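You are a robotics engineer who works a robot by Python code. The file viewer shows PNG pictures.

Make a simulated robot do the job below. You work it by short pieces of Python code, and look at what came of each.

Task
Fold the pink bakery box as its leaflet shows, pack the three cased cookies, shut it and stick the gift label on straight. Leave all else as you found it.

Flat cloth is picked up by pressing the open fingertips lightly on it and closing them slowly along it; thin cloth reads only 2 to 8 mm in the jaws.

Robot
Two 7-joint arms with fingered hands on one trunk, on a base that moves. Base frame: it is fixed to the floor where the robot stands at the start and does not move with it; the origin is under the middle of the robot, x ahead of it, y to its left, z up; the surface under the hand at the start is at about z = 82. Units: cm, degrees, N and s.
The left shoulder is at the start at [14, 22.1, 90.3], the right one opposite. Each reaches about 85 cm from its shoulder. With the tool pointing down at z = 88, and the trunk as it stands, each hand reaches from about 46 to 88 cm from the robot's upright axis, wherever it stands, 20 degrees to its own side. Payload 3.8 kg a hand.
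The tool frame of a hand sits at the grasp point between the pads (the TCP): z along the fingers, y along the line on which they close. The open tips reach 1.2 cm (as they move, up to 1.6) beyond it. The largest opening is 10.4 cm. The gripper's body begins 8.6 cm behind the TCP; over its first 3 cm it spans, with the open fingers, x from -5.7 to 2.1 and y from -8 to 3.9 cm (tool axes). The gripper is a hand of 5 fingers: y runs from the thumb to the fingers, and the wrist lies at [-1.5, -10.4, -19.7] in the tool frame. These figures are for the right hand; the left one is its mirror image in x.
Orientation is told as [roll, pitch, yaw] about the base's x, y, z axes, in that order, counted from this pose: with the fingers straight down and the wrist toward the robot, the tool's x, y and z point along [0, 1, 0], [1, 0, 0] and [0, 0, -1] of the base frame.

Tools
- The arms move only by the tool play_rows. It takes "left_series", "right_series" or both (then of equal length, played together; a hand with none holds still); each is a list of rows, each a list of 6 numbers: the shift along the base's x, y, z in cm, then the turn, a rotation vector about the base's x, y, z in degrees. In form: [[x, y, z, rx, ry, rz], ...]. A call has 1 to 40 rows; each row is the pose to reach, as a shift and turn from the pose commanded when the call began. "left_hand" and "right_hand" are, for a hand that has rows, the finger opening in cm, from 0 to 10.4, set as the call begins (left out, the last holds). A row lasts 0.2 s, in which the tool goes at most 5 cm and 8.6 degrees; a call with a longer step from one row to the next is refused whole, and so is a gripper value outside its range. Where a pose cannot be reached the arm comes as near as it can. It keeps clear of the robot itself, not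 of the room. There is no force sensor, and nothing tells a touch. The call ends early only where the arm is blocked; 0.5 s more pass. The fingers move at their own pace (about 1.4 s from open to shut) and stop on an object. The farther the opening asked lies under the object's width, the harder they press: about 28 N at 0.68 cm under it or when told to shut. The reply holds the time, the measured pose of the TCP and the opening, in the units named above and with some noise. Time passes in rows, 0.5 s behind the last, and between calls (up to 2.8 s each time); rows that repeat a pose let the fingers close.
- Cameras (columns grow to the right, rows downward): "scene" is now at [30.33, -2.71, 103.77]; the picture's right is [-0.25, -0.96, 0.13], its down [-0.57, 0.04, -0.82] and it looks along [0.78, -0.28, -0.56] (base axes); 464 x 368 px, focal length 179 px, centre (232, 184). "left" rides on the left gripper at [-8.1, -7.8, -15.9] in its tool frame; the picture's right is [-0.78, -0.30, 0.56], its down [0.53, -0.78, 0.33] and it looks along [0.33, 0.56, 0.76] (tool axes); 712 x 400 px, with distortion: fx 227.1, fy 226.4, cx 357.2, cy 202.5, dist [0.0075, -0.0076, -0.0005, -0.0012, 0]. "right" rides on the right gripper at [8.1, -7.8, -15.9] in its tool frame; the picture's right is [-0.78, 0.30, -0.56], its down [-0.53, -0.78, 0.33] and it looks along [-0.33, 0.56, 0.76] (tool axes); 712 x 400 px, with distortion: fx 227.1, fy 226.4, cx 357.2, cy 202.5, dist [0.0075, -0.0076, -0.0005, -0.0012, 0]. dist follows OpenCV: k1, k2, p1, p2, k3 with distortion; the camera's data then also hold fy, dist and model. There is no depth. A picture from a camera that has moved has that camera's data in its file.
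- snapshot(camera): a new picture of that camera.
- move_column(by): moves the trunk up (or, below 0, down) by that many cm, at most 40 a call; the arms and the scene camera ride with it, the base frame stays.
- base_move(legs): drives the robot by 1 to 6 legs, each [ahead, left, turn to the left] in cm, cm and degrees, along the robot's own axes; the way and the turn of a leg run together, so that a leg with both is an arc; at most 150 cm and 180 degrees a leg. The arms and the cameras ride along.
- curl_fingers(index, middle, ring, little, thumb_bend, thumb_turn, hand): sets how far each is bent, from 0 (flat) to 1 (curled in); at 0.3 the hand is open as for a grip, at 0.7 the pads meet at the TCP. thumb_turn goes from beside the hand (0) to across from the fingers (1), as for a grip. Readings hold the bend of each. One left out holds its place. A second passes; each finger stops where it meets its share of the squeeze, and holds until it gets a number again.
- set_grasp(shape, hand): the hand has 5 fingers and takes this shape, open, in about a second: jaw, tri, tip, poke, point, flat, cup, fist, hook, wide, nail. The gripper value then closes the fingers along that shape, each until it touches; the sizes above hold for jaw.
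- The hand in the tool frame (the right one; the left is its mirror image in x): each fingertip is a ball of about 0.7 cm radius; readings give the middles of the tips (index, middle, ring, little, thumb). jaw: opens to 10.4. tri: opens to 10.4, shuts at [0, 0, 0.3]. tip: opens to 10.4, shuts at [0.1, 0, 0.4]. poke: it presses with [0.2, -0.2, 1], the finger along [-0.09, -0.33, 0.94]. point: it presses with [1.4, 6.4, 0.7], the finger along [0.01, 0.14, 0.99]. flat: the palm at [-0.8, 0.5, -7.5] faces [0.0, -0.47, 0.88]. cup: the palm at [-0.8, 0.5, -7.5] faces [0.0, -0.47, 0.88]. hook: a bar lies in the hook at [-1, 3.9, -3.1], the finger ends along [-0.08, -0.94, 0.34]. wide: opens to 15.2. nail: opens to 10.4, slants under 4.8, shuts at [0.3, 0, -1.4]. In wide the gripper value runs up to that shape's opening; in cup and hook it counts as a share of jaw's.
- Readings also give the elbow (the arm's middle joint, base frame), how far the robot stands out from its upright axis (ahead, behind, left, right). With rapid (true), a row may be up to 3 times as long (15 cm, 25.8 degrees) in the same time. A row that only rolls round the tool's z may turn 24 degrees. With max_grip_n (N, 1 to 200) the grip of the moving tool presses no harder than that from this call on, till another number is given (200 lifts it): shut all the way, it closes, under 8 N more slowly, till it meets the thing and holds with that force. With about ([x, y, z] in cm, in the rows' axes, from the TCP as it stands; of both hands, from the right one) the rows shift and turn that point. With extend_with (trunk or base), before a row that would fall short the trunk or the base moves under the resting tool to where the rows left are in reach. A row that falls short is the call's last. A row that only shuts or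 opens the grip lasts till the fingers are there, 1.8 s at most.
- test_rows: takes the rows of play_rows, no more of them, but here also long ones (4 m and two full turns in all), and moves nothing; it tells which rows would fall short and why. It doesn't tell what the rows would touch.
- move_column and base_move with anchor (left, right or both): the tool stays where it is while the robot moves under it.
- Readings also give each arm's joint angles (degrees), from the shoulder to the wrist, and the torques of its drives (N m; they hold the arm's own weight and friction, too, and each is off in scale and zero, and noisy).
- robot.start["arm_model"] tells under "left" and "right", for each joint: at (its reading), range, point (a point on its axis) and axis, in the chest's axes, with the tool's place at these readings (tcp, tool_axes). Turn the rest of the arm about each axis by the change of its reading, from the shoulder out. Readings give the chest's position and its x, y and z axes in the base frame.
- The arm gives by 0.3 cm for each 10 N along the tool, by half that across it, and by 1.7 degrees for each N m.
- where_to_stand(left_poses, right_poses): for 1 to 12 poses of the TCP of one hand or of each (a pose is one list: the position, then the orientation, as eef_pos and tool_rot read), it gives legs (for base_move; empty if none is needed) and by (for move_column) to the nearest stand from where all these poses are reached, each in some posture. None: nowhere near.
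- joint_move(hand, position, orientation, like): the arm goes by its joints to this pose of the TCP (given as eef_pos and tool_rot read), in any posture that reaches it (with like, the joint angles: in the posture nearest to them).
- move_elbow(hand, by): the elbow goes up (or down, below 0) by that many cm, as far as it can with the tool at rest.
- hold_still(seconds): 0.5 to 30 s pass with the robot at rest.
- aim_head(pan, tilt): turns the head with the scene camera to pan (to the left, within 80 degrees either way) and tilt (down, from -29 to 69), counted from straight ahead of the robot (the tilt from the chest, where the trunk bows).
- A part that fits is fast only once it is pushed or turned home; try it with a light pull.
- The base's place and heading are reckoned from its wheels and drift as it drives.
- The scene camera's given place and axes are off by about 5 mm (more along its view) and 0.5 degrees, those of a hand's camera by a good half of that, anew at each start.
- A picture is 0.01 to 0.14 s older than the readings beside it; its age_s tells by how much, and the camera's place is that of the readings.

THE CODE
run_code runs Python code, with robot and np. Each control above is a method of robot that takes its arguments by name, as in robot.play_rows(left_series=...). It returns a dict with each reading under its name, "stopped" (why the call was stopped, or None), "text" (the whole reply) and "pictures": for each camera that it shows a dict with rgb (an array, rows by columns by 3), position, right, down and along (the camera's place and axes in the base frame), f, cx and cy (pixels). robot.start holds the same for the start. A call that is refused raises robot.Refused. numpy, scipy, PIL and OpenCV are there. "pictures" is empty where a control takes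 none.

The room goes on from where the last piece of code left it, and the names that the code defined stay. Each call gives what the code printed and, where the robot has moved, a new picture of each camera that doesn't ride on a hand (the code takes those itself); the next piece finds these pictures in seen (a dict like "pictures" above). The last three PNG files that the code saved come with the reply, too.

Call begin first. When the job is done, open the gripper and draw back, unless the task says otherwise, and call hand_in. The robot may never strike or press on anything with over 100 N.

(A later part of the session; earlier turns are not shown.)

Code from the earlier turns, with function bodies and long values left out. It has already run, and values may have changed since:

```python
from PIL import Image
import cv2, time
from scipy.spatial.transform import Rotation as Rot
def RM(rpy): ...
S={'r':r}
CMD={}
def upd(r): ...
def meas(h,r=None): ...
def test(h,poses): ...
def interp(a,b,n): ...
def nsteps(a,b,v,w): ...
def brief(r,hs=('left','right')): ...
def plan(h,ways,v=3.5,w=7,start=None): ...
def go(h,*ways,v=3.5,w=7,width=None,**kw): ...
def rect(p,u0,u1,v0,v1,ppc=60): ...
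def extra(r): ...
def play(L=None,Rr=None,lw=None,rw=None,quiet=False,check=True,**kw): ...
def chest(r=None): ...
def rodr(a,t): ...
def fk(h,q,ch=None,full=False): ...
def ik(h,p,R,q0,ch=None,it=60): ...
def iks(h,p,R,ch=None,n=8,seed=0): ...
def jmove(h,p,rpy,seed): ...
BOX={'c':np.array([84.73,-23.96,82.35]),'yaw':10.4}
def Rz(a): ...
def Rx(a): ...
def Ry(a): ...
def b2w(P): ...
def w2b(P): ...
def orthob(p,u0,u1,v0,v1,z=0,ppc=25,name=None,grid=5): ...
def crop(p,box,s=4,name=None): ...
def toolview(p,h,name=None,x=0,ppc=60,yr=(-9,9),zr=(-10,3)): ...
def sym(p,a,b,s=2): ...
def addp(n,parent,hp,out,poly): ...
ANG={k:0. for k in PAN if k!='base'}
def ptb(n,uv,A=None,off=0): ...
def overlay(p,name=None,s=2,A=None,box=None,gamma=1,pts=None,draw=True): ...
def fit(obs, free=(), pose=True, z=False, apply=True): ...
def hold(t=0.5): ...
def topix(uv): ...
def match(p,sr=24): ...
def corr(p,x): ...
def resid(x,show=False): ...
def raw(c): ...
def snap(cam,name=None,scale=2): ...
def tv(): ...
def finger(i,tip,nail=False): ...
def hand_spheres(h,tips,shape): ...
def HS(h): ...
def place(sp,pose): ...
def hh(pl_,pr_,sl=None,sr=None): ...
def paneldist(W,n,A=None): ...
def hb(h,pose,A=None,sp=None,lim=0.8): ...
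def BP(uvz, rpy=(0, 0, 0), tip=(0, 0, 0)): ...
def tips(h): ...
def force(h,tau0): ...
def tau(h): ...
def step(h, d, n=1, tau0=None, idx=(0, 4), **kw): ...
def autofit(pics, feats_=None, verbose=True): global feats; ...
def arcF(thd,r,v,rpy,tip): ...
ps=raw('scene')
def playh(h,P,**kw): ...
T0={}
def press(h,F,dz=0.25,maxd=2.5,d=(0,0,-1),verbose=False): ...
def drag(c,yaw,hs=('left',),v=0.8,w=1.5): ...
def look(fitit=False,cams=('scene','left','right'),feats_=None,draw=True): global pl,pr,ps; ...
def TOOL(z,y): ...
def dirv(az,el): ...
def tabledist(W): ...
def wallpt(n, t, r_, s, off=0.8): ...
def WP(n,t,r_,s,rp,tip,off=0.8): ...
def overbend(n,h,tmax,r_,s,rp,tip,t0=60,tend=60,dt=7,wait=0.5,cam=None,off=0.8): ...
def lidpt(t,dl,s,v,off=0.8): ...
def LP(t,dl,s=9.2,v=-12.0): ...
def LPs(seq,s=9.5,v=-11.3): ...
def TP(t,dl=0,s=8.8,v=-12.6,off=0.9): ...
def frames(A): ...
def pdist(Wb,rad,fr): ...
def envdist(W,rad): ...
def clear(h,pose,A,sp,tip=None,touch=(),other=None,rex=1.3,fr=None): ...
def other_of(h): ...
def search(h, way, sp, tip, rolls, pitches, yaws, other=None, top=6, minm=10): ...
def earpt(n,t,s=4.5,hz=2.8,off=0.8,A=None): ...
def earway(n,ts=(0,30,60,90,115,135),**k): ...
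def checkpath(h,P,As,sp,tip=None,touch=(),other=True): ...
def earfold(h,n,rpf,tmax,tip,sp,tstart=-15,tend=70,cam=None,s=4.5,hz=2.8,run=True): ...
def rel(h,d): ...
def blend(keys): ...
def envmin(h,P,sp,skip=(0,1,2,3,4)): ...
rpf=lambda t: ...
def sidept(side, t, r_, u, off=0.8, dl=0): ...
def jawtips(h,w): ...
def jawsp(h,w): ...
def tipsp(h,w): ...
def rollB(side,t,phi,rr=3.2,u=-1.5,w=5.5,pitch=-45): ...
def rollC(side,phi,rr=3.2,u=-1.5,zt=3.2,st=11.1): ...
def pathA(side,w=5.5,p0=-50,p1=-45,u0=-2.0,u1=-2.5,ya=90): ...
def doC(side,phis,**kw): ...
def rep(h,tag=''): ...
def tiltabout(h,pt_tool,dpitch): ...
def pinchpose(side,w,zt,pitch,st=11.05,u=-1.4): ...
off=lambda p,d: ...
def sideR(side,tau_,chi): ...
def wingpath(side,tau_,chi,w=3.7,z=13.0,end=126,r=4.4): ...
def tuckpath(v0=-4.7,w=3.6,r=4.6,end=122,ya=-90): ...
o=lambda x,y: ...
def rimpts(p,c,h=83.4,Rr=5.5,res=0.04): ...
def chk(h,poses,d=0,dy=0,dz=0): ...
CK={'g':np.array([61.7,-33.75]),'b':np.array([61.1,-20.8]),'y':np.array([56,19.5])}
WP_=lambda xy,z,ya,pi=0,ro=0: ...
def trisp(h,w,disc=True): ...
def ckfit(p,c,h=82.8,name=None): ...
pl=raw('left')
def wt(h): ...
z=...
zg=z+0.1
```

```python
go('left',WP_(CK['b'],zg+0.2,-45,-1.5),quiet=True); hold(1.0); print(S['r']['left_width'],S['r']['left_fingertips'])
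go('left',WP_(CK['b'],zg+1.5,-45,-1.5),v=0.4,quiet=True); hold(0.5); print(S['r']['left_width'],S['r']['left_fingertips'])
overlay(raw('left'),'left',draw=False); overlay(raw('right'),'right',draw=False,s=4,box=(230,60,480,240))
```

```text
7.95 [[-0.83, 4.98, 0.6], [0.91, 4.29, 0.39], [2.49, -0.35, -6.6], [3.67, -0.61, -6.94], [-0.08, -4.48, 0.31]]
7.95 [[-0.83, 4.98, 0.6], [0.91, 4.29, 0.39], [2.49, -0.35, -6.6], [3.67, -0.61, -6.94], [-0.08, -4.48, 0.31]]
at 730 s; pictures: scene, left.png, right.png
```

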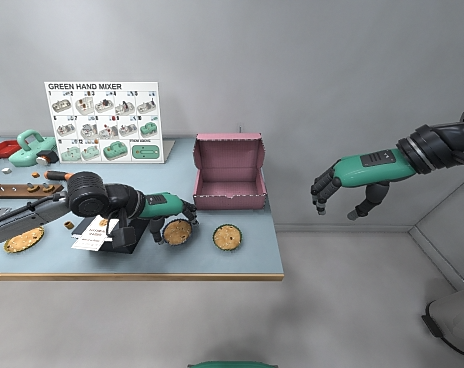

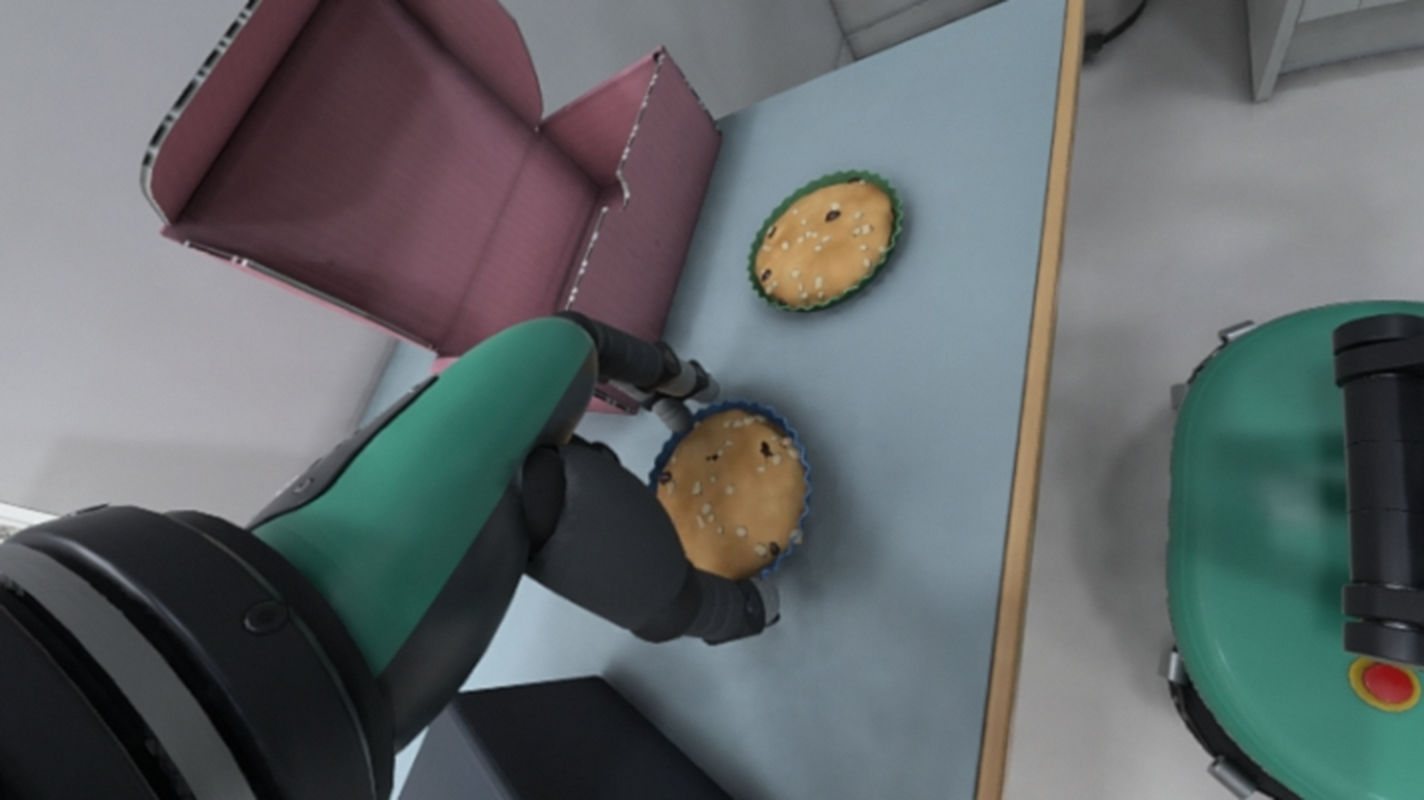

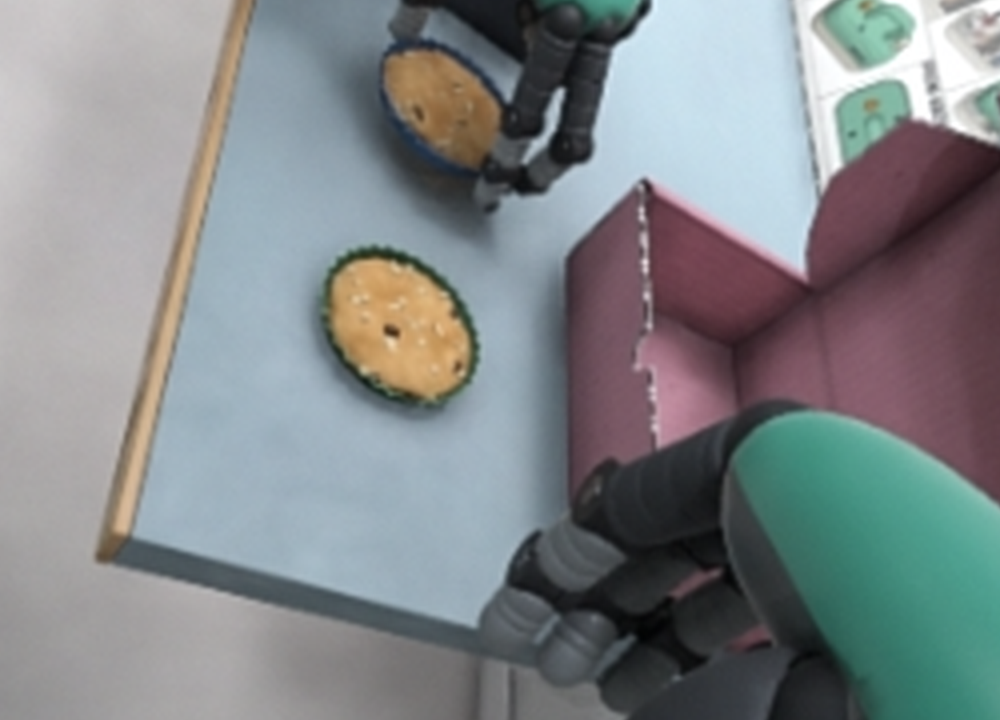

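```python
def leanR(ya,lean,pi=-1.5): return RM((0,-lean,0))@RM((0,pi,ya))
def withdisc(h):
    T=np.array(S['r'][h+'_fingertips']); c=(T[1]+T[4])/2
    return np.vstack([HS(h),[(c[0]+3.5*np.cos(a),c[1]+3.5*np.sin(a),0.55,0.45,4) for a in np.linspace(0,6.28,24)]]),np.array([c[0],c[1],1.0])
sp,dc=withdisc('left'); spo=trisp('left',9.0,False)
def hbs(h,p,sp,lim=1.0): return {k:x[:2] for k,x in hb(h,p,sp=sp,lim=lim).items() if k not in('base','eFL','eBL','eFR','eBR','sL','sR')}
for ya in (-45,-52):
    for u,v,z,le in [(-2.2,0,7.9,12),(-2.2,0,8.3,18),(-1.8,-1,5,10),(-1,-2,2.5,4),(-0.5,-3,0.15,0),(0,-3.5,0.15,0)]:
        p=BP((u,v,z),leanR(ya,le),dc); print(ya,(u,v,z,le),hbs('left',p,sp),hbs('left',p,spo) if le==0 else '')
```

```text
-45 (-2.2, 0, 7.9, 12) {'F': (-0.3, 'index')} 
-45 (-2.2, 0, 8.3, 18) {'F': (-0.1, 'index'), 'B': (0.2, 'palm')} 
-45 (-1.8, -1, 5, 10) {'F': (-0.1, 'index')} 
-45 (-1, -2, 2.5, 4) {'F': (0.2, 'index')} 
-45 (-0.5, -3, 0.15, 0) {'F': (0.8, 'index')} {'F': (0.8, 'index')}
-45 (0, -3.5, 0.15, 0) {} {}
-52 (-2.2, 0, 7.9, 12) {'F': (-0.6, 'index')} 
-52 (-2.2, 0, 8.3, 18) {'F': (-0.4, 'index'), 'B': (0.2, 'palm')} 
-52 (-1.8, -1, 5, 10) {'F': (-0.4, 'index')} 
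-52 (-1, -2, 2.5, 4) {'F': (-0.1, 'index')} 
-52 (-0.5, -3, 0.15, 0) {'F': (0.5, 'index')} {'F': (0.5, 'index')}
-52 (0, -3.5, 0.15, 0) {'F': (1.0, 'index')} {'F': (1.0, 'index')}
at 730 s; pictures: none, as the robot has not moved
```

```python
def leanR(ya,lean,pi=-1.5): return Rot.from_euler('y',-lean,degrees=True).as_matrix()@RM((0,pi,ya))
print(leanR(-45,12)[:,2])
for ya in (-45,-52):
    for u,v,z,le in [(-2.2,0,7.9,12),(-2.2,0,8.3,18),(-1.8,-1,5,10),(-1,-2,2.5,4),(-0.5,-3,0.15,0),(0,-3.5,0.15,0)]:
        p=BP((u,v,z),leanR(ya,le),dc); print(ya,(u,v,z,le),hbs('left',p,sp),hbs('left',p,spo) if le==0 else '')
```

```text
[ 0.23 -0.02 -0.97]
-45 (-2.2, 0, 7.9, 12) {'tuck': (0.1, 'palm')} 
-45 (-2.2, 0, 8.3, 18) {'tuck': (0.3, 'palm')} 
-45 (-1.8, -1, 5, 10) {'F': (0.3, 'thumb')} 
-45 (-1, -2, 2.5, 4) {} 
-45 (-0.5, -3, 0.15, 0) {} {'iR': (1.0, 'index')}
-45 (0, -3.5, 0.15, 0) {'B': (1.0, 'middle'), 'lid': (0.7, 'palm'), 'iR': (0.7, 'index')} {'B': (0.8, 'middle'), 'lid': (0.7, 'palm'), 'tR': (0.8, 'index'), 'iR': (0.5, 'index')}
-52 (-2.2, 0, 7.9, 12) {'tuck': (0.0, 'palm')} 
-52 (-2.2, 0, 8.3, 18) {'tuck': (0.2, 'palm')} 
-52 (-1.8, -1, 5, 10) {'F': (0.7, 'thumb')} 
-52 (-1, -2, 2.5, 4) {} 
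-52 (-0.5, -3, 0.15, 0) {'iR': (0.9, 'index')} {'iR': (0.7, 'index')}
-52 (0, -3.5, 0.15, 0) {'lid': (0.6, 'palm'), 'tR': (0.9, 'index'), 'iR': (0.4, 'index')} {'B': (1.0, 'little'), 'lid': (0.6, 'palm'), 'tR': (0.6, 'index'), 'iR': (0.2, 'index')}
at 730 s; pictures: none, as the robot has not moved
```

```python
def inway(ya,dc,end,s=1):
    u,v=end
    return [BP((-10,s*5,9.5),leanR(ya,10),dc),BP((-6,s*0.5,8.0),leanR(ya,13),dc),BP((-2.6,v*0.3,7.7),leanR(ya,13),dc),BP((-2.0,v*0.4,6.8),leanR(ya,11),dc),
      BP((-1.5,v*0.5,5),leanR(ya,8),dc),BP((-1.0+u*0.3,v*0.8,2.5),leanR(ya,3),dc),BP((u,v,1.0),leanR(ya,0),dc)]
W=inway(-48,dc,(-0.1,-3.2))
Q=plan('left',[(CMD['left'][0]+[0,-1,7.5],CMD['left'][1])]+W,v=1.5,w=4)
print([round(float(clear('left',p,ANG,sp)[0]),1) for p in Q])
play(L=Q,quiet=True); T0['left']=tau('left')
print(S['r']['left_width'])
look()
```

```text
[1.0, 2.2, 3.4, 3.9, 4.4, 5.0, 4.5, 4.0, 3.7, 3.5, 3.4, 3.4, 3.4, 3.1, 2.6, 2.2, 1.7, 1.2, 0.8, 0.4, 0.4, 0.8, 0.8, 0.9, 0.9, 1.2, 1.1, 0.7]
7.94
at 736 s; pictures: scene, scene.png, left.png, right.png
```

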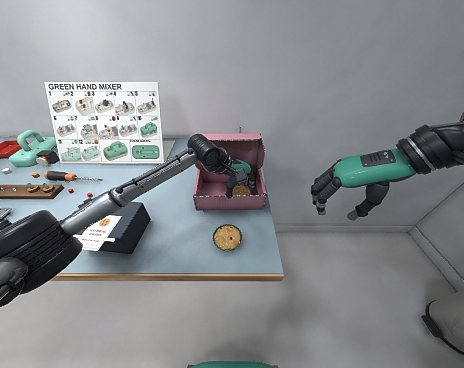

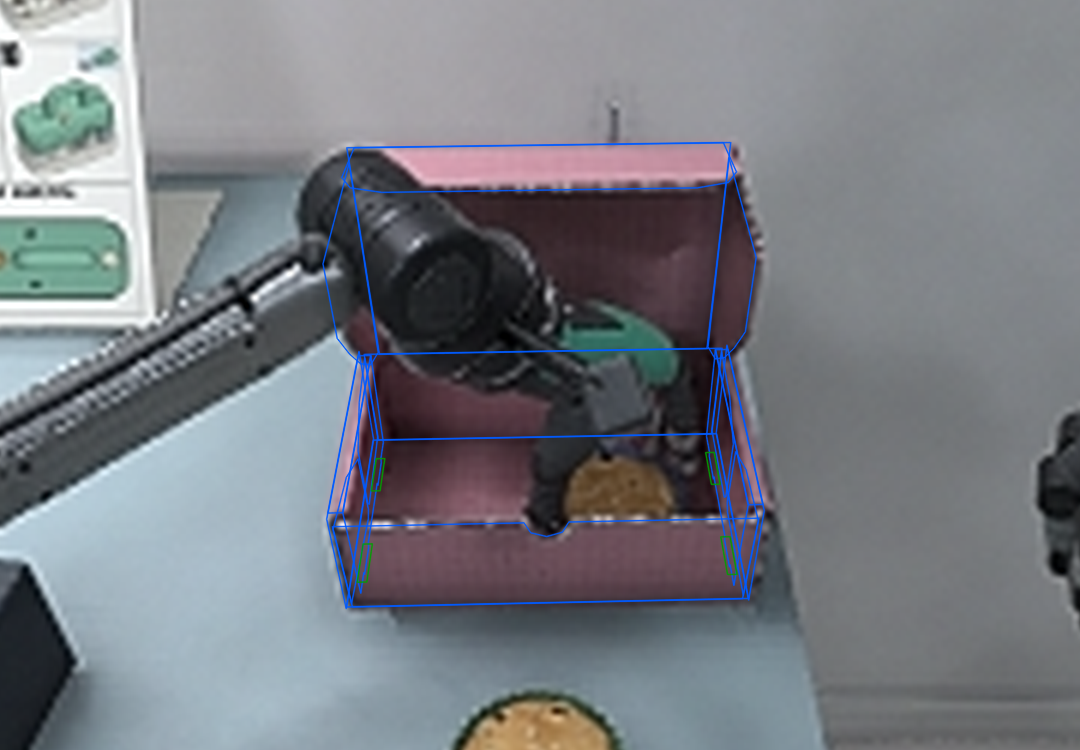

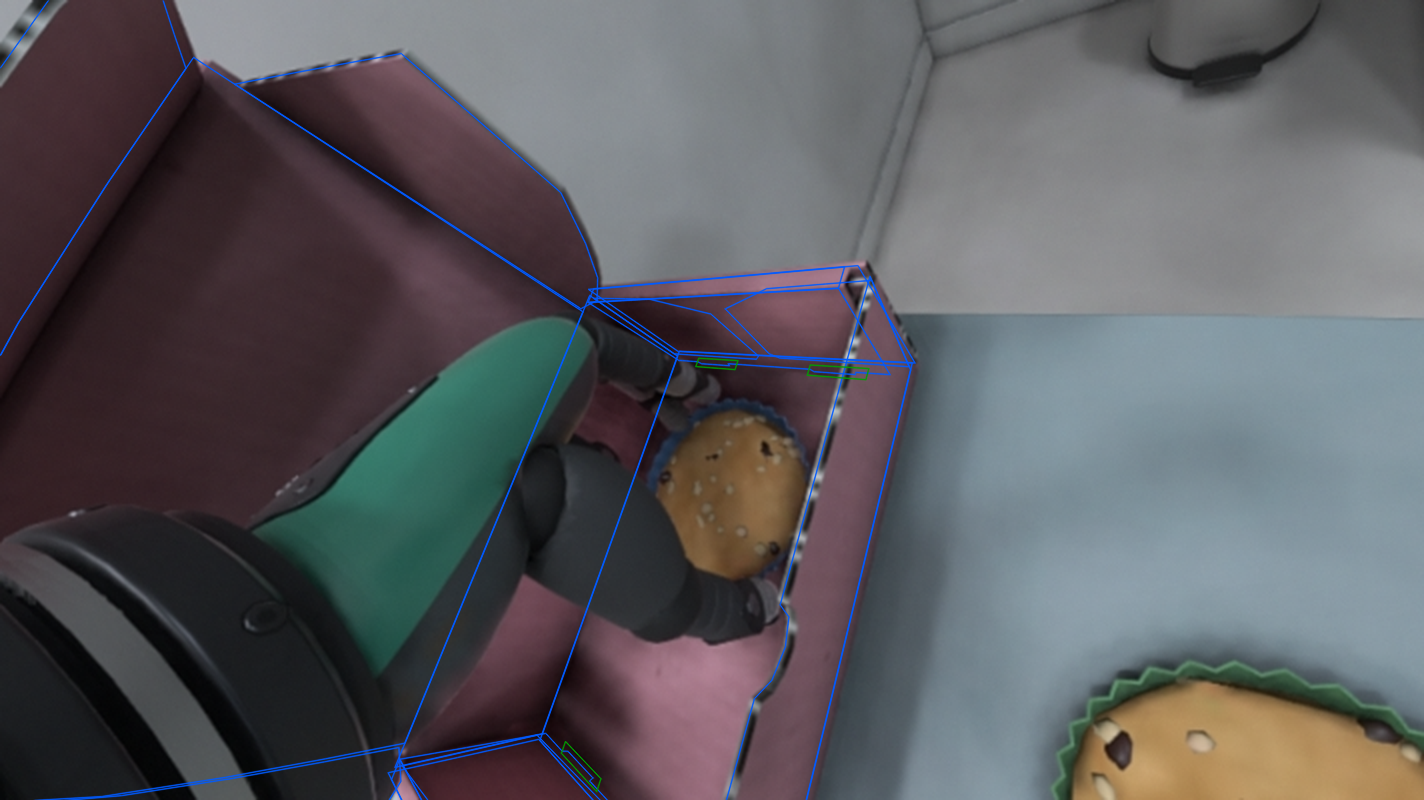

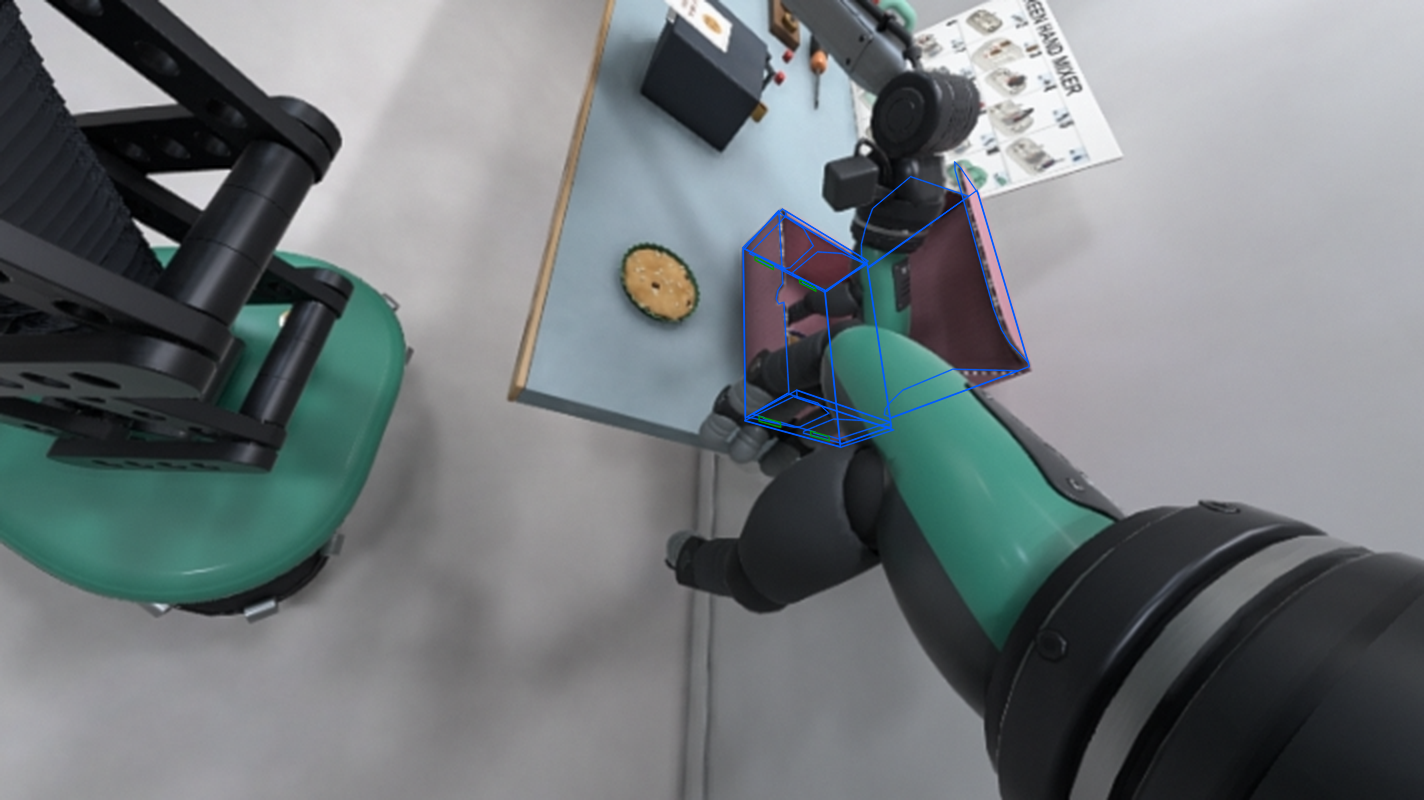

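```python
def ckbox(p,uv,h=0.85,name=None):
    c=b2w((uv[0],uv[1],0)); o,r_=ckfit(p,c[:2],BOX['c'][2]+h,name); return w2b(np.r_[o,82.2])[:2],r_
Pd=BP((-0.1,-3.2,0.2),leanR(-48,0),dc)
go('left',Pd,v=0.4,quiet=True); print(force('left',T0['left']),tips('left')[[0,1,4]])
play(L=[Pd]*3,lw=8.9,quiet=True)
go('left',off(Pd,(0,0,1.5)),v=0.7,quiet=True)
upd(robot.curl_fingers(index=0.97,middle=0.97,hand='left')); hold(1.0)
print(S['r']['left_bend'],tips('left'))
print(ckbox(raw('left'),(0,-3.2),name='c1'))
overlay(raw('left'),'left')
```

```text
[ 0.03 -0.12  2.11] [[ 2.34 -7.78  0.93]
 [ 3.17 -6.1   1.13]
 [-3.42 -0.24  0.93]]
[0.6, 0.6, 0.96, 0.97, 0.36, 0.98] [[ 0.28 -5.42  2.26]
 [ 1.98 -4.24  2.79]
 [ 1.04 -1.13  8.25]
 [ 1.66 -0.25  8.9 ]
 [-3.84  0.55  2.17]]
(array([-0.8 , -3.46]), 3.4953012084960937)
at 742 s; pictures: scene, c1.png, left.png
```

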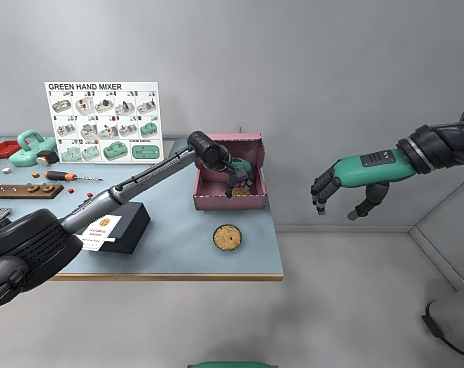

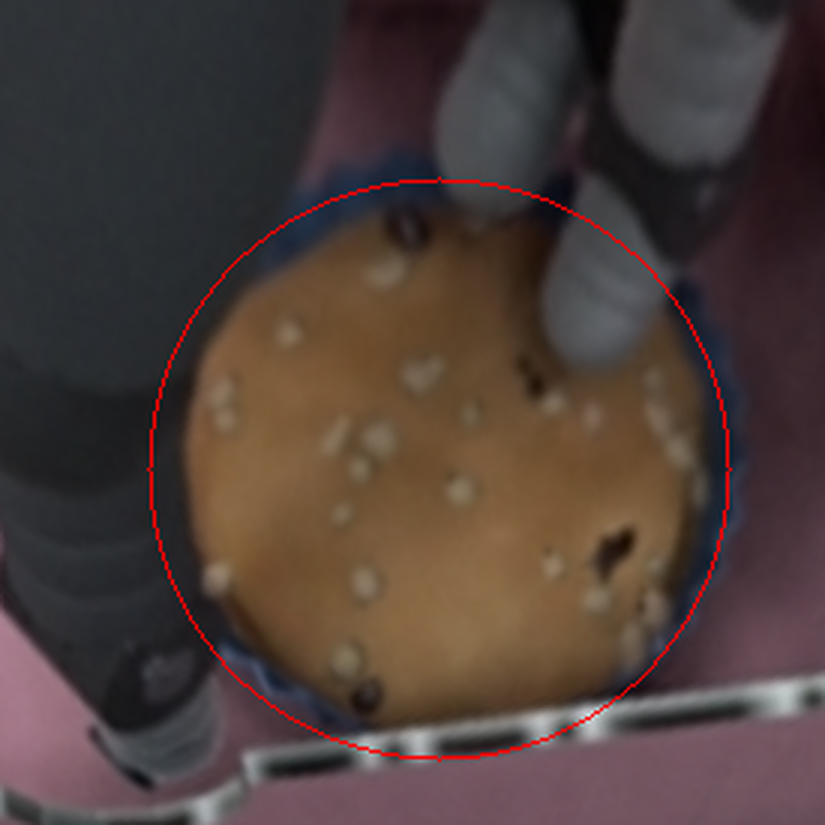

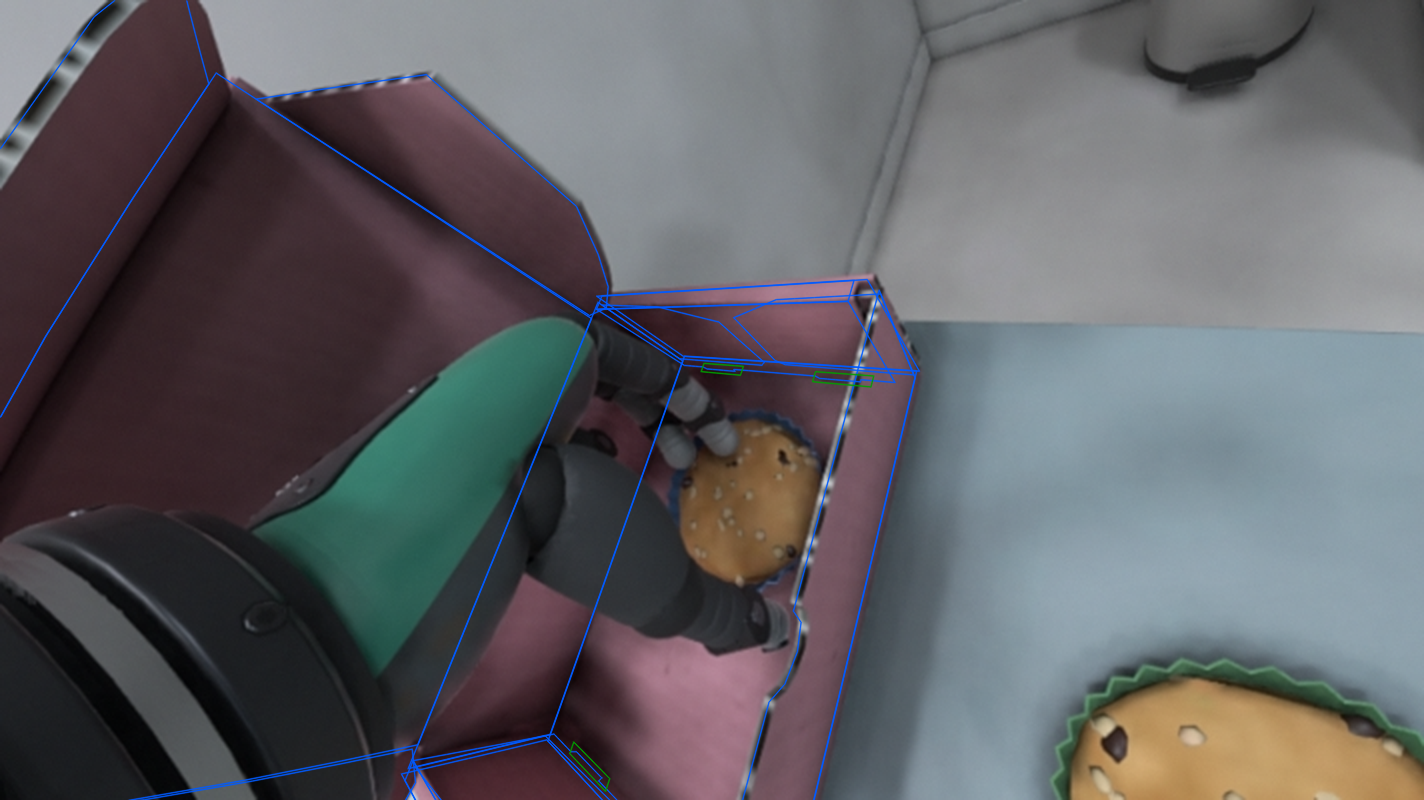

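```python
hold(2.0); print(S['r']['left_bend'],tips('left')[[0,1,4]])
```

```text
[0.76, 0.77, 0.96, 0.97, 0.37, 0.98] [[-1.05 -3.3   3.35]
 [ 0.49 -2.86  4.03]
 [-3.83  0.55  2.17]]
at 744 s; pictures: scene
```

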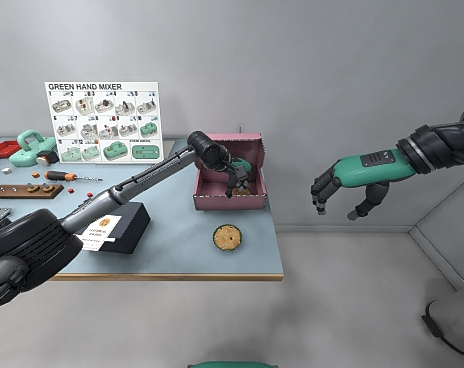

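```python
hold(2.5); print(S['r']['left_bend'])
th=np.array(S['r']['left_fingertips'][4]); Rl=leanR(-48,0)
p=BP((-4.3,-0.4,0.95),Rl,th); print(hbs('left',p,HS('left')))
go('left',off(p,(0,0,1.2)),p,v=0.5,quiet=True,max_grip_n=10); print(tips('left')[[0,1,4]],force('left',T0['left']))
upd(robot.curl_fingers(thumb_bend=0.5,hand='left')); hold(1.0); print(S['r']['left_bend'],tips('left')[4])
pl=raw('left'); print(ckbox(pl,(1,-4),name='c1'))
```

```text
[0.84, 0.89, 0.96, 0.97, 0.33, 1.0]
{}
[[-2.47 -3.04  4.76]
 [-1.19 -2.56  6.32]
 [-4.42 -0.34  1.01]] [ 1.08 -0.94 -0.69]
[0.93, 0.97, 0.96, 0.97, 0.35, 1.0] [-4.21 -1.22  1.06]
(array([-0.99, -4.08]), 3.1608267211914063)
at 750 s; pictures: scene, c1.png
```

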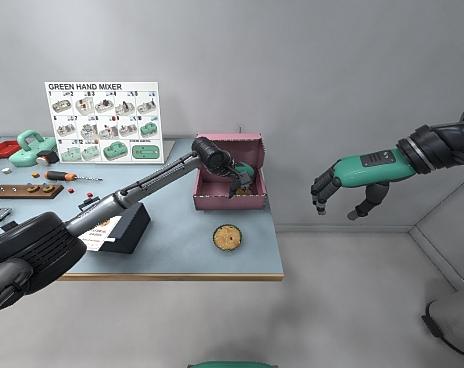

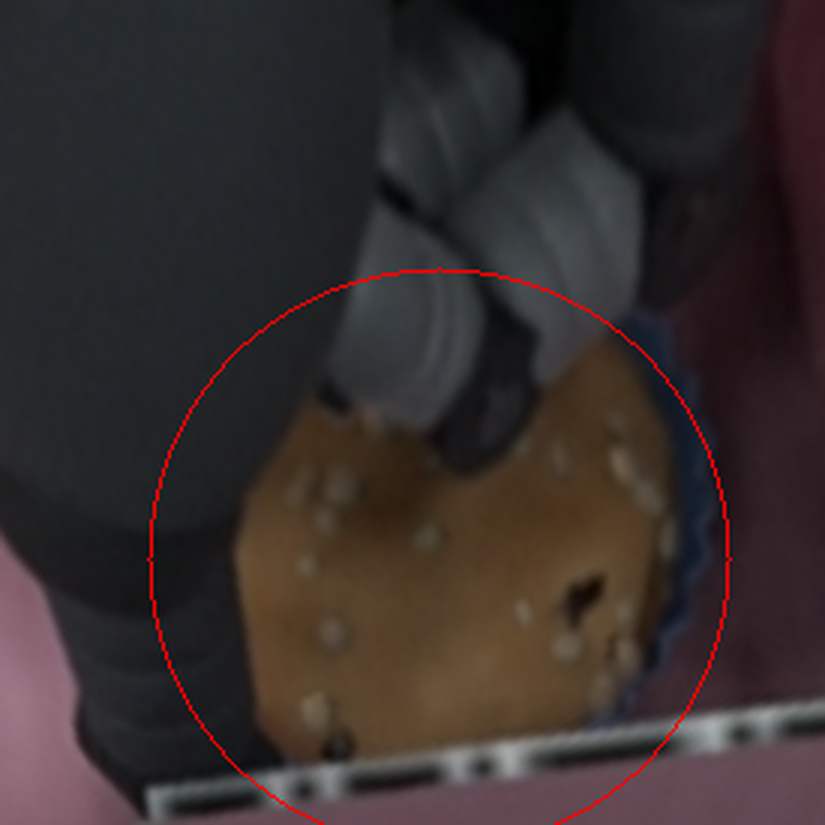

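```python
upd(robot.curl_fingers(index=0.82,middle=0.85,thumb_bend=0.36,hand='left')); hold(1.0)
th=np.array(S['r']['left_fingertips'][4]); t0=tips('left')[4]; print(t0,th,S['r']['left_bend'])
sp_=HS('left'); d=np.array([0.85,-0.53]); tgt=np.array([2.3,-5.2]); te=tgt-4.42*d
W=[BP((*(t0[:2]+(te-t0[:2])*s),0.9),leanR(-48+6*s,15*s),th) for s in (0.33,0.66,1)]
print([hbs('left',p,sp_,0.8) for p in W],te)
```

```text
[-4.68 -0.02  1.08] [ 0.04 -5.62  0.26] [0.88, 0.88, 0.96, 0.97, 0.35, 1.0]
[{}, {'lid': (0.5, 'little'), 'tR': (0.6, 'index'), 'iR': (0.6, 'index'), 'wR': (0.2, 'index')}, {'B': (0.4, 'ring'), 'lid': (-0.0, 'little'), 'tR': (-0.1, 'index'), 'iR': (-0.1, 'index'), 'wR': (-0.7, 'index')}] [-1.46 -2.86]
at 752 s; pictures: scene
```

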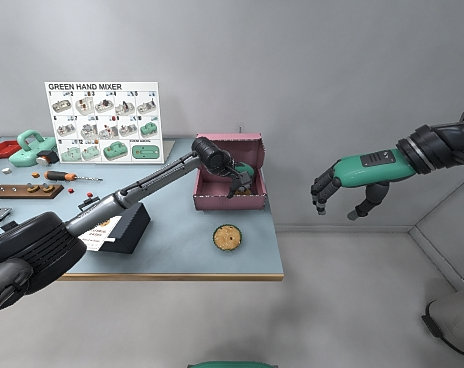

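```python
for pi_,le in [(-15,5),(-20,5),(-25,3),(-20,10)]:
    W=[BP((*(t0[:2]+(te-t0[:2])*s),0.9),leanR(-48,le*s,-1.5+(pi_+1.5)*s),th) for s in (0.33,0.66,1)]
    print(pi_,le,[hbs('left',p,sp_,0.8) for p in W])
```

```text
-15 5 [{}, {'lid': (0.7, 'little')}, {'lid': (0.2, 'little'), 'tR': (0.4, 'index'), 'iR': (0.4, 'index'), 'wR': (0.4, 'index')}]
-20 5 [{}, {}, {'lid': (0.7, 'little')}]
-25 3 [{}, {}, {}]
-20 10 [{}, {}, {}]
at 752 s; pictures: none, as the robot has not moved
```

```python
W=[BP((*(t0[:2]+(te-t0[:2])*s),0.9),leanR(-48,5*s,-1.5-22*s),th) for s in (0.33,0.66,1)]
go('left',*W,v=0.6,w=3,quiet=True); print(tips('left')[4],force('left',T0['left']))
Q=plan('left',[BP((-2.5,-1.5,1.6),leanR(-48,5,-23),th),BP((-3.5,1.5,5),leanR(-48,5,-12),th),BP((-5,4,8.5),leanR(-48,8,-5),th),BP((-12,9,10),leanR(-48,0,0),th)],v=1.5,w=4)
print([round(float(clear('left',p,ANG,sp_)[0]),1) for p in Q])
```

```text
[-1.47 -2.67  0.99] [0.23 0.48 0.2 ]
[0.5, 0.9, 1.9, 1.9, 1.6, 0.6, -0.4, -1.2, -0.9, -0.6, -0.0, 0.7, 1.6, 2.4]
at 755 s; pictures: scene
```

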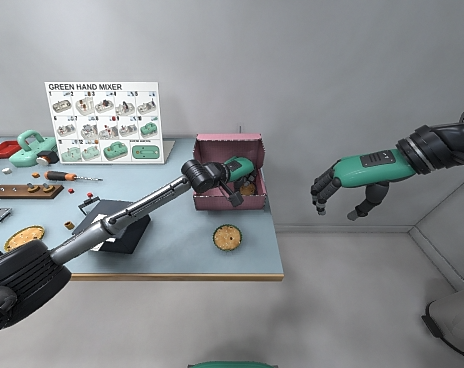

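```python
def bestway(h,sp,mk,ranges,start=None,n=150,skip=2,seed=0):
    rng=np.random.default_rng(seed); fr=frames(ANG); lo,hi=np.array(ranges,float).T; best=(-9,None)
    def sc(x):
        Q=plan(h,mk(x),1.5,4,start); return min(clear(h,p,ANG,sp,fr=fr)[0] for p in Q[skip:])
    x=(lo+hi)/2; best=(sc(x),x)
    for k in range(n):
        y=np.clip(best[1]+(hi-lo)*rng.normal(size=len(lo))*0.25*(1-k/n*0.8)*(rng.random(len(lo))<0.5),lo,hi); s=sc(y)
        if s>best[0]: best=(s,y)
    print('best',round(best[0],2),best[1].round(1)); return mk(best[1])
mk=lambda x:[BP((-2.5,-1.5,1.8),leanR(-48,5,-23),th),BP((x[0],x[1],5),leanR(x[2],x[3],x[4]),th),BP((x[5],x[6],7.8),leanR(x[7],x[8],x[9]),th),BP((-13,x[6]+4,9),leanR(-48,5,-5),th)]
W=bestway('left',sp_,mk,[(-5,-2),(-1,3),(-70,-35),(0,15),(-25,-5),(-6.5,-3),(0,5),(-70,-35),(0,20),(-30,0)])
go('left',*W,v=1.5,w=4,quiet=True)
look(cams=('scene','left'))
```

```text
best 0.91 [ -4.3   2.7 -43.7  13.3 -18.   -4.2   0.8 -46.   20.  -28.8]
at 759 s; pictures: scene, scene.png, left.png
```

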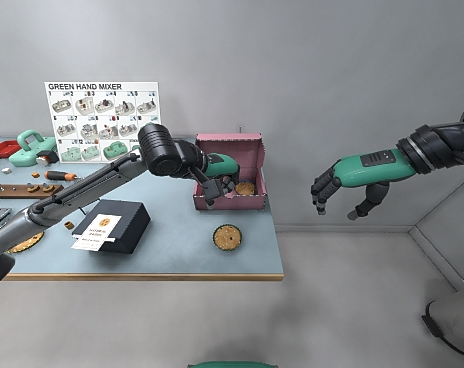

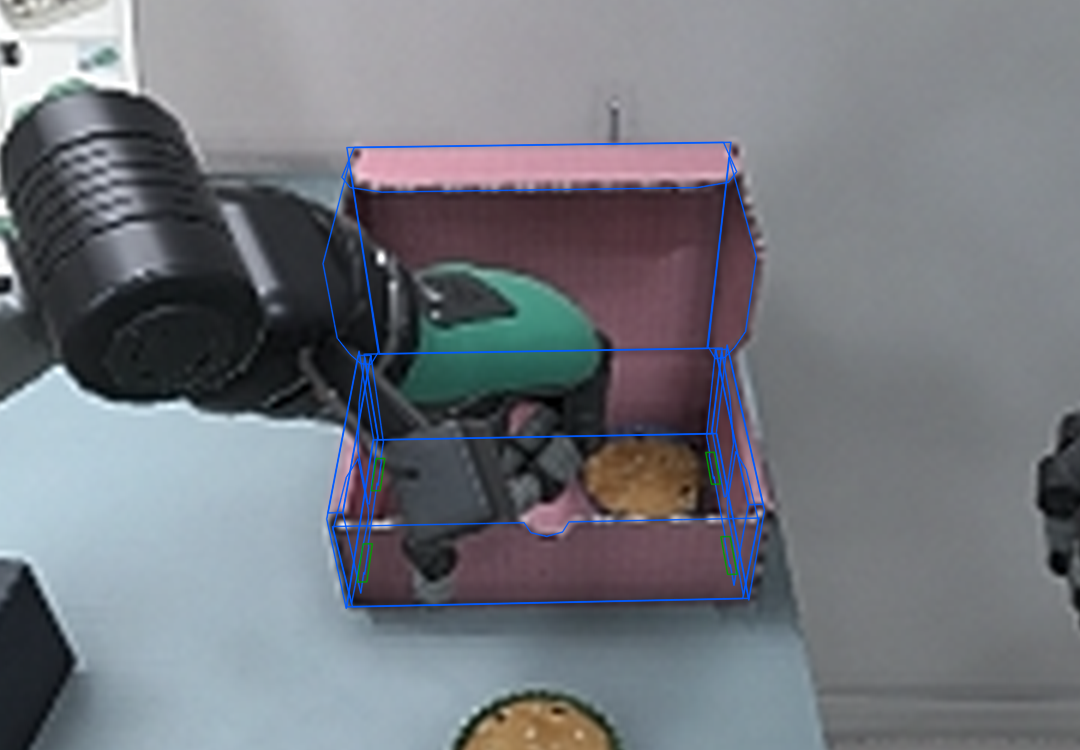

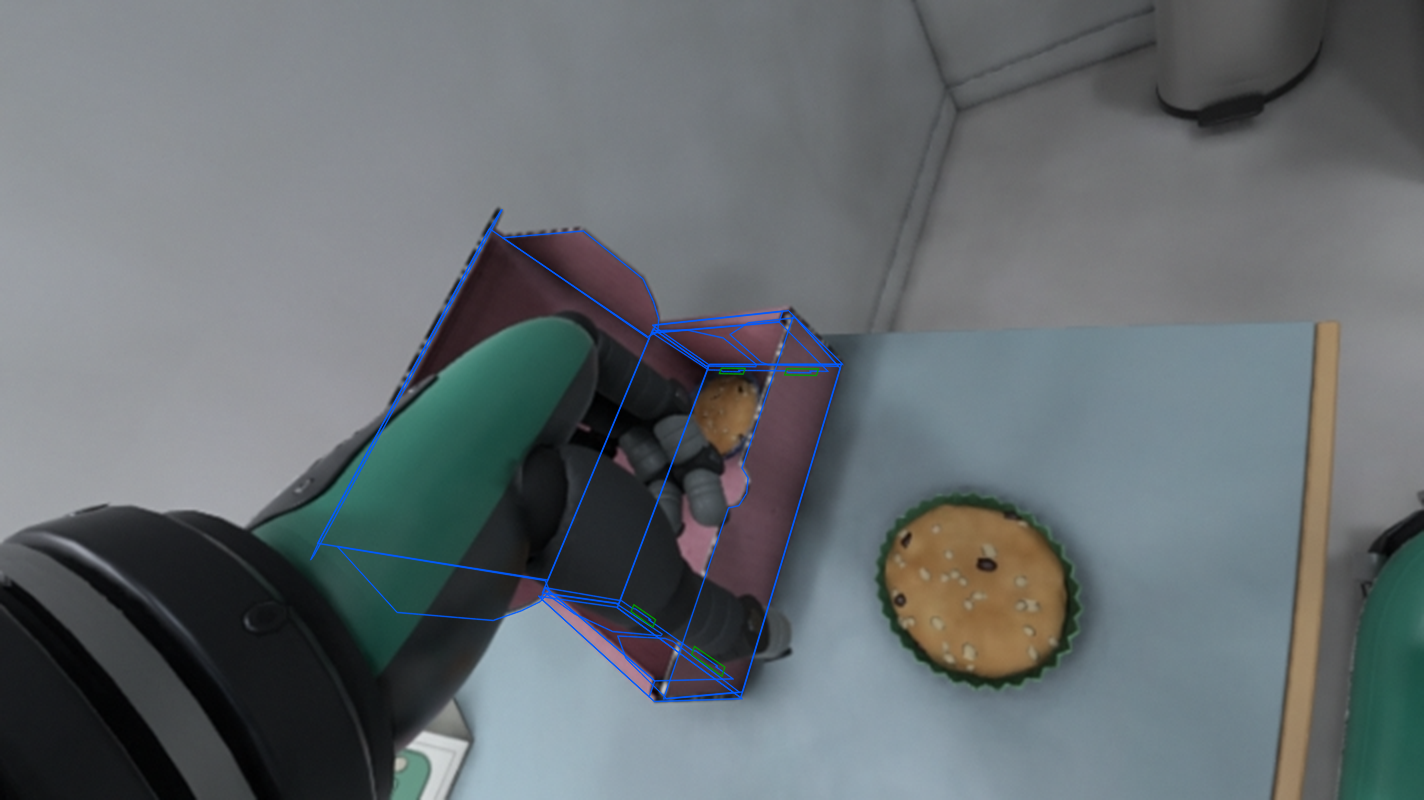

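```python
print('blue',ckbox(ps,(2.3,-5.2)),'green',ckfit(pl,CK['g']))
go('left',WP_((62,-15),98,-40),WP_((58,2),100,-20),quiet=True,max_grip_n=200)
upd(robot.set_grasp(shape='tri',hand='left')); upd(robot.set_grasp(shape='tri',hand='right'))
go('right',WP_((60,-42),95,60),WP_((62,-33.7),88,58),width=9.8,quiet=True); hold(0.5)
print(S['r']['right_fingertips'],S['r']['right_joint angles'])
pr=raw('right'); print(ckfit(pr,CK['g'],name='c1')); overlay(pr,'right'); pl=raw('left'); plab=[pl]; overlay(pl,'left',draw=False)
```

```text
blue (array([ 1.8 , -5.48]), 3.2538873291015626) green (array([ 62.2 , -33.71]), 3.5608160400390627)
[[0.91, 5.58, 0.36], [-0.91, 5.68, 0.39], [-2.46, -0.65, -5.5], [-3.55, -0.8, -6.24], [-0.05, -5.7, 0.2]] [64.5, 35.4, -60.1, 122.8, 54.2, -76.4, 22.6]
(array([ 62.05, -33.84]), 3.55806640625)
at 767 s; pictures: scene, c1.png, right.png, left.png
```

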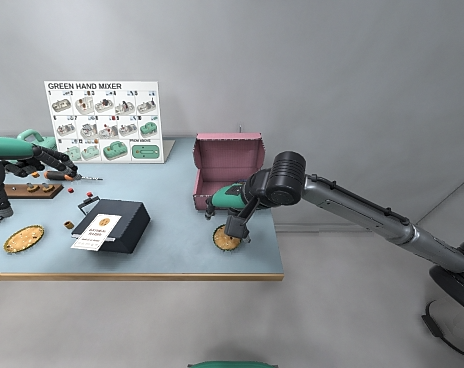

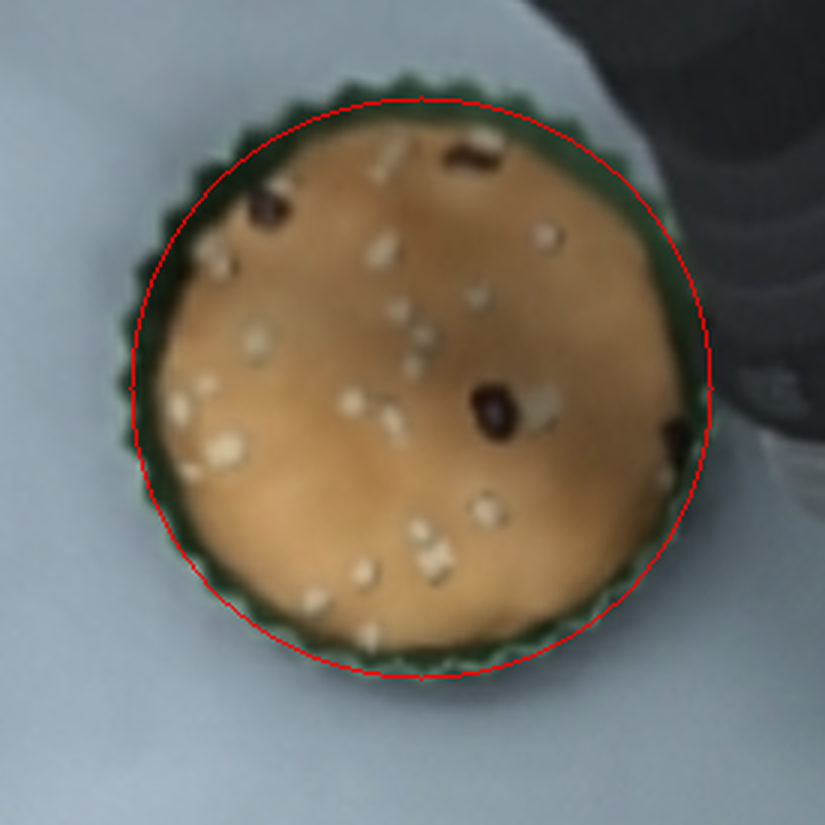

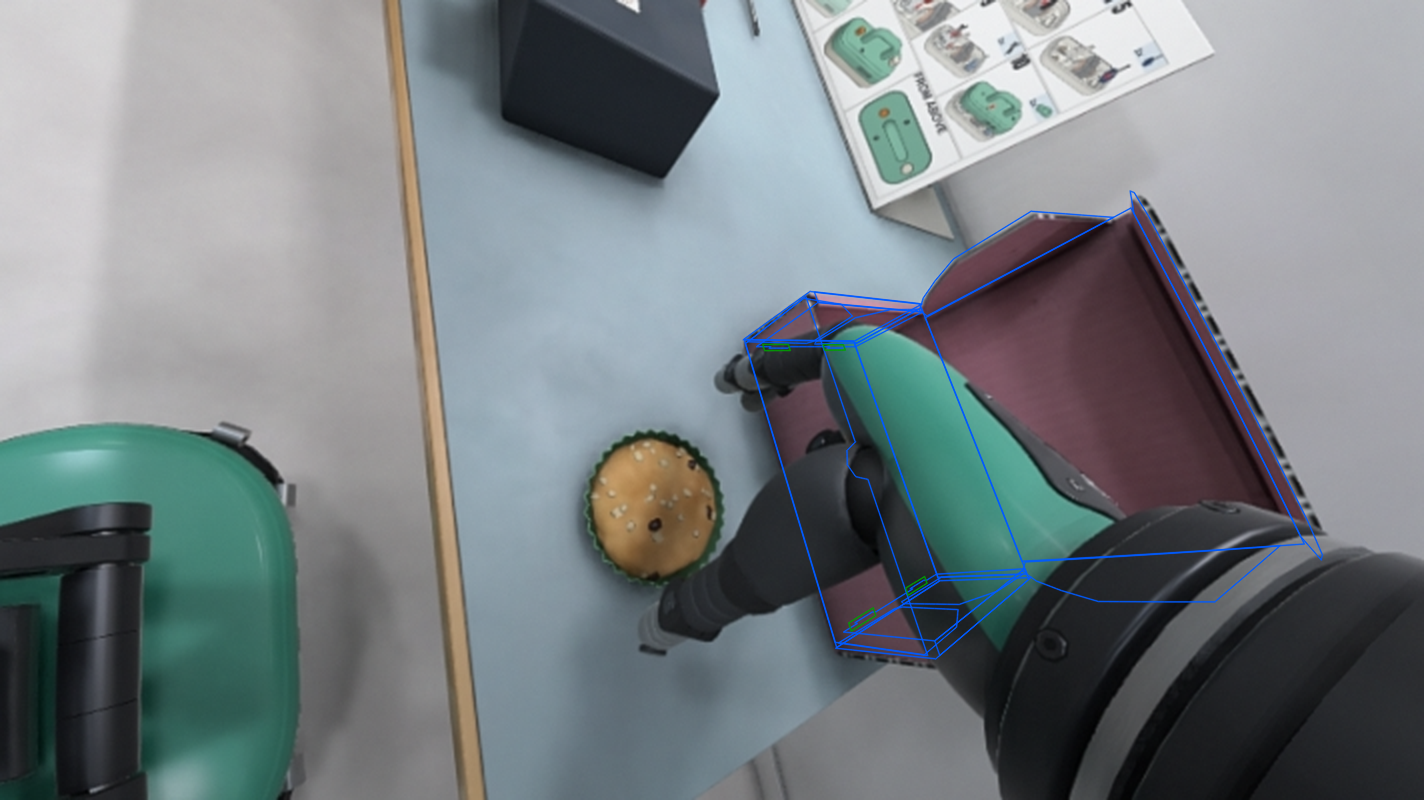

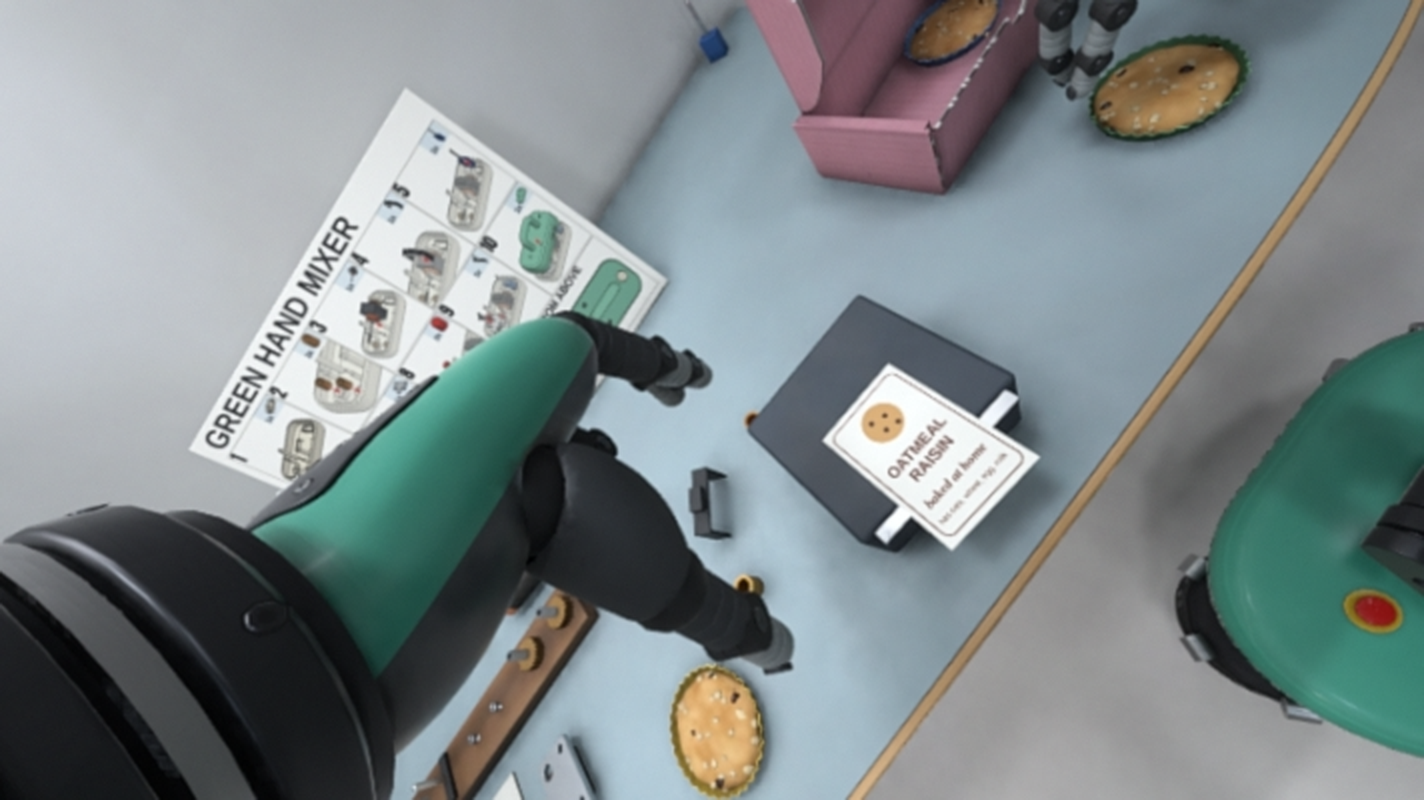

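```python
def pick(h,c,ya,pi=-1):
    go(h,WP_(c,83.8,ya,pi),v=1.5,quiet=True); T0[h]=tau(h)
    for z in (83.3,83.15,83.0,82.85,82.7):
        go(h,WP_(c,z,ya,pi),quiet=True); f=force(h,T0[h]); print(z,wt(h)[[0,1,4],2],f)
        if f[2]>2.2: break
    zg=z+0.27
    go(h,WP_(c,zg,ya,pi),quiet=True)
    playh(h,[CMD[h]]*6,**{h[0]+'w':0},max_grip_n=8,quiet=True); hold(0.5)
    print(S['r'][h+'_width'],S['r'][h+'_fingertips'],wt(h)[[0,1,4],2])
    go(h,WP_(c,zg+1.5,ya,pi),v=0.4,quiet=True); print(S['r'][h+'_width'],S['r'][h+'_fingertips'])
    return zg
CK['g']=np.array([62.2,-33.75]); zg=pick('right',CK['g'],58)
overlay(raw('right'),'right',draw=False); overlay(raw('left'),'left',draw=False,s=5,box=(480,0,680,120))
```

```text
83.3 [83.17 83.14 83.07] [-0.34 -0.34  0.95]
83.15 [82.82 82.79 82.72] [-0.35 -0.89  1.18]
83.0 [82.76 82.73 82.66] [ 0.33 -0.14  2.07]
82.85 [82.8  82.78 82.71] [-0.27 -1.17  4.01]
7.33 [[0.88, 4.43, 0.46], [-0.92, 4.57, 0.46], [-2.47, -0.52, -6.54], [-3.68, -0.59, -7.12], [0.0, -4.28, 0.3]] [82.73 82.74 82.73]
7.32 [[0.88, 4.43, 0.46], [-0.92, 4.57, 0.46], [-2.47, -0.52, -6.54], [-3.68, -0.59, -7.12], [0.0, -4.28, 0.3]]
at 776 s; pictures: scene, right.png, left.png
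```

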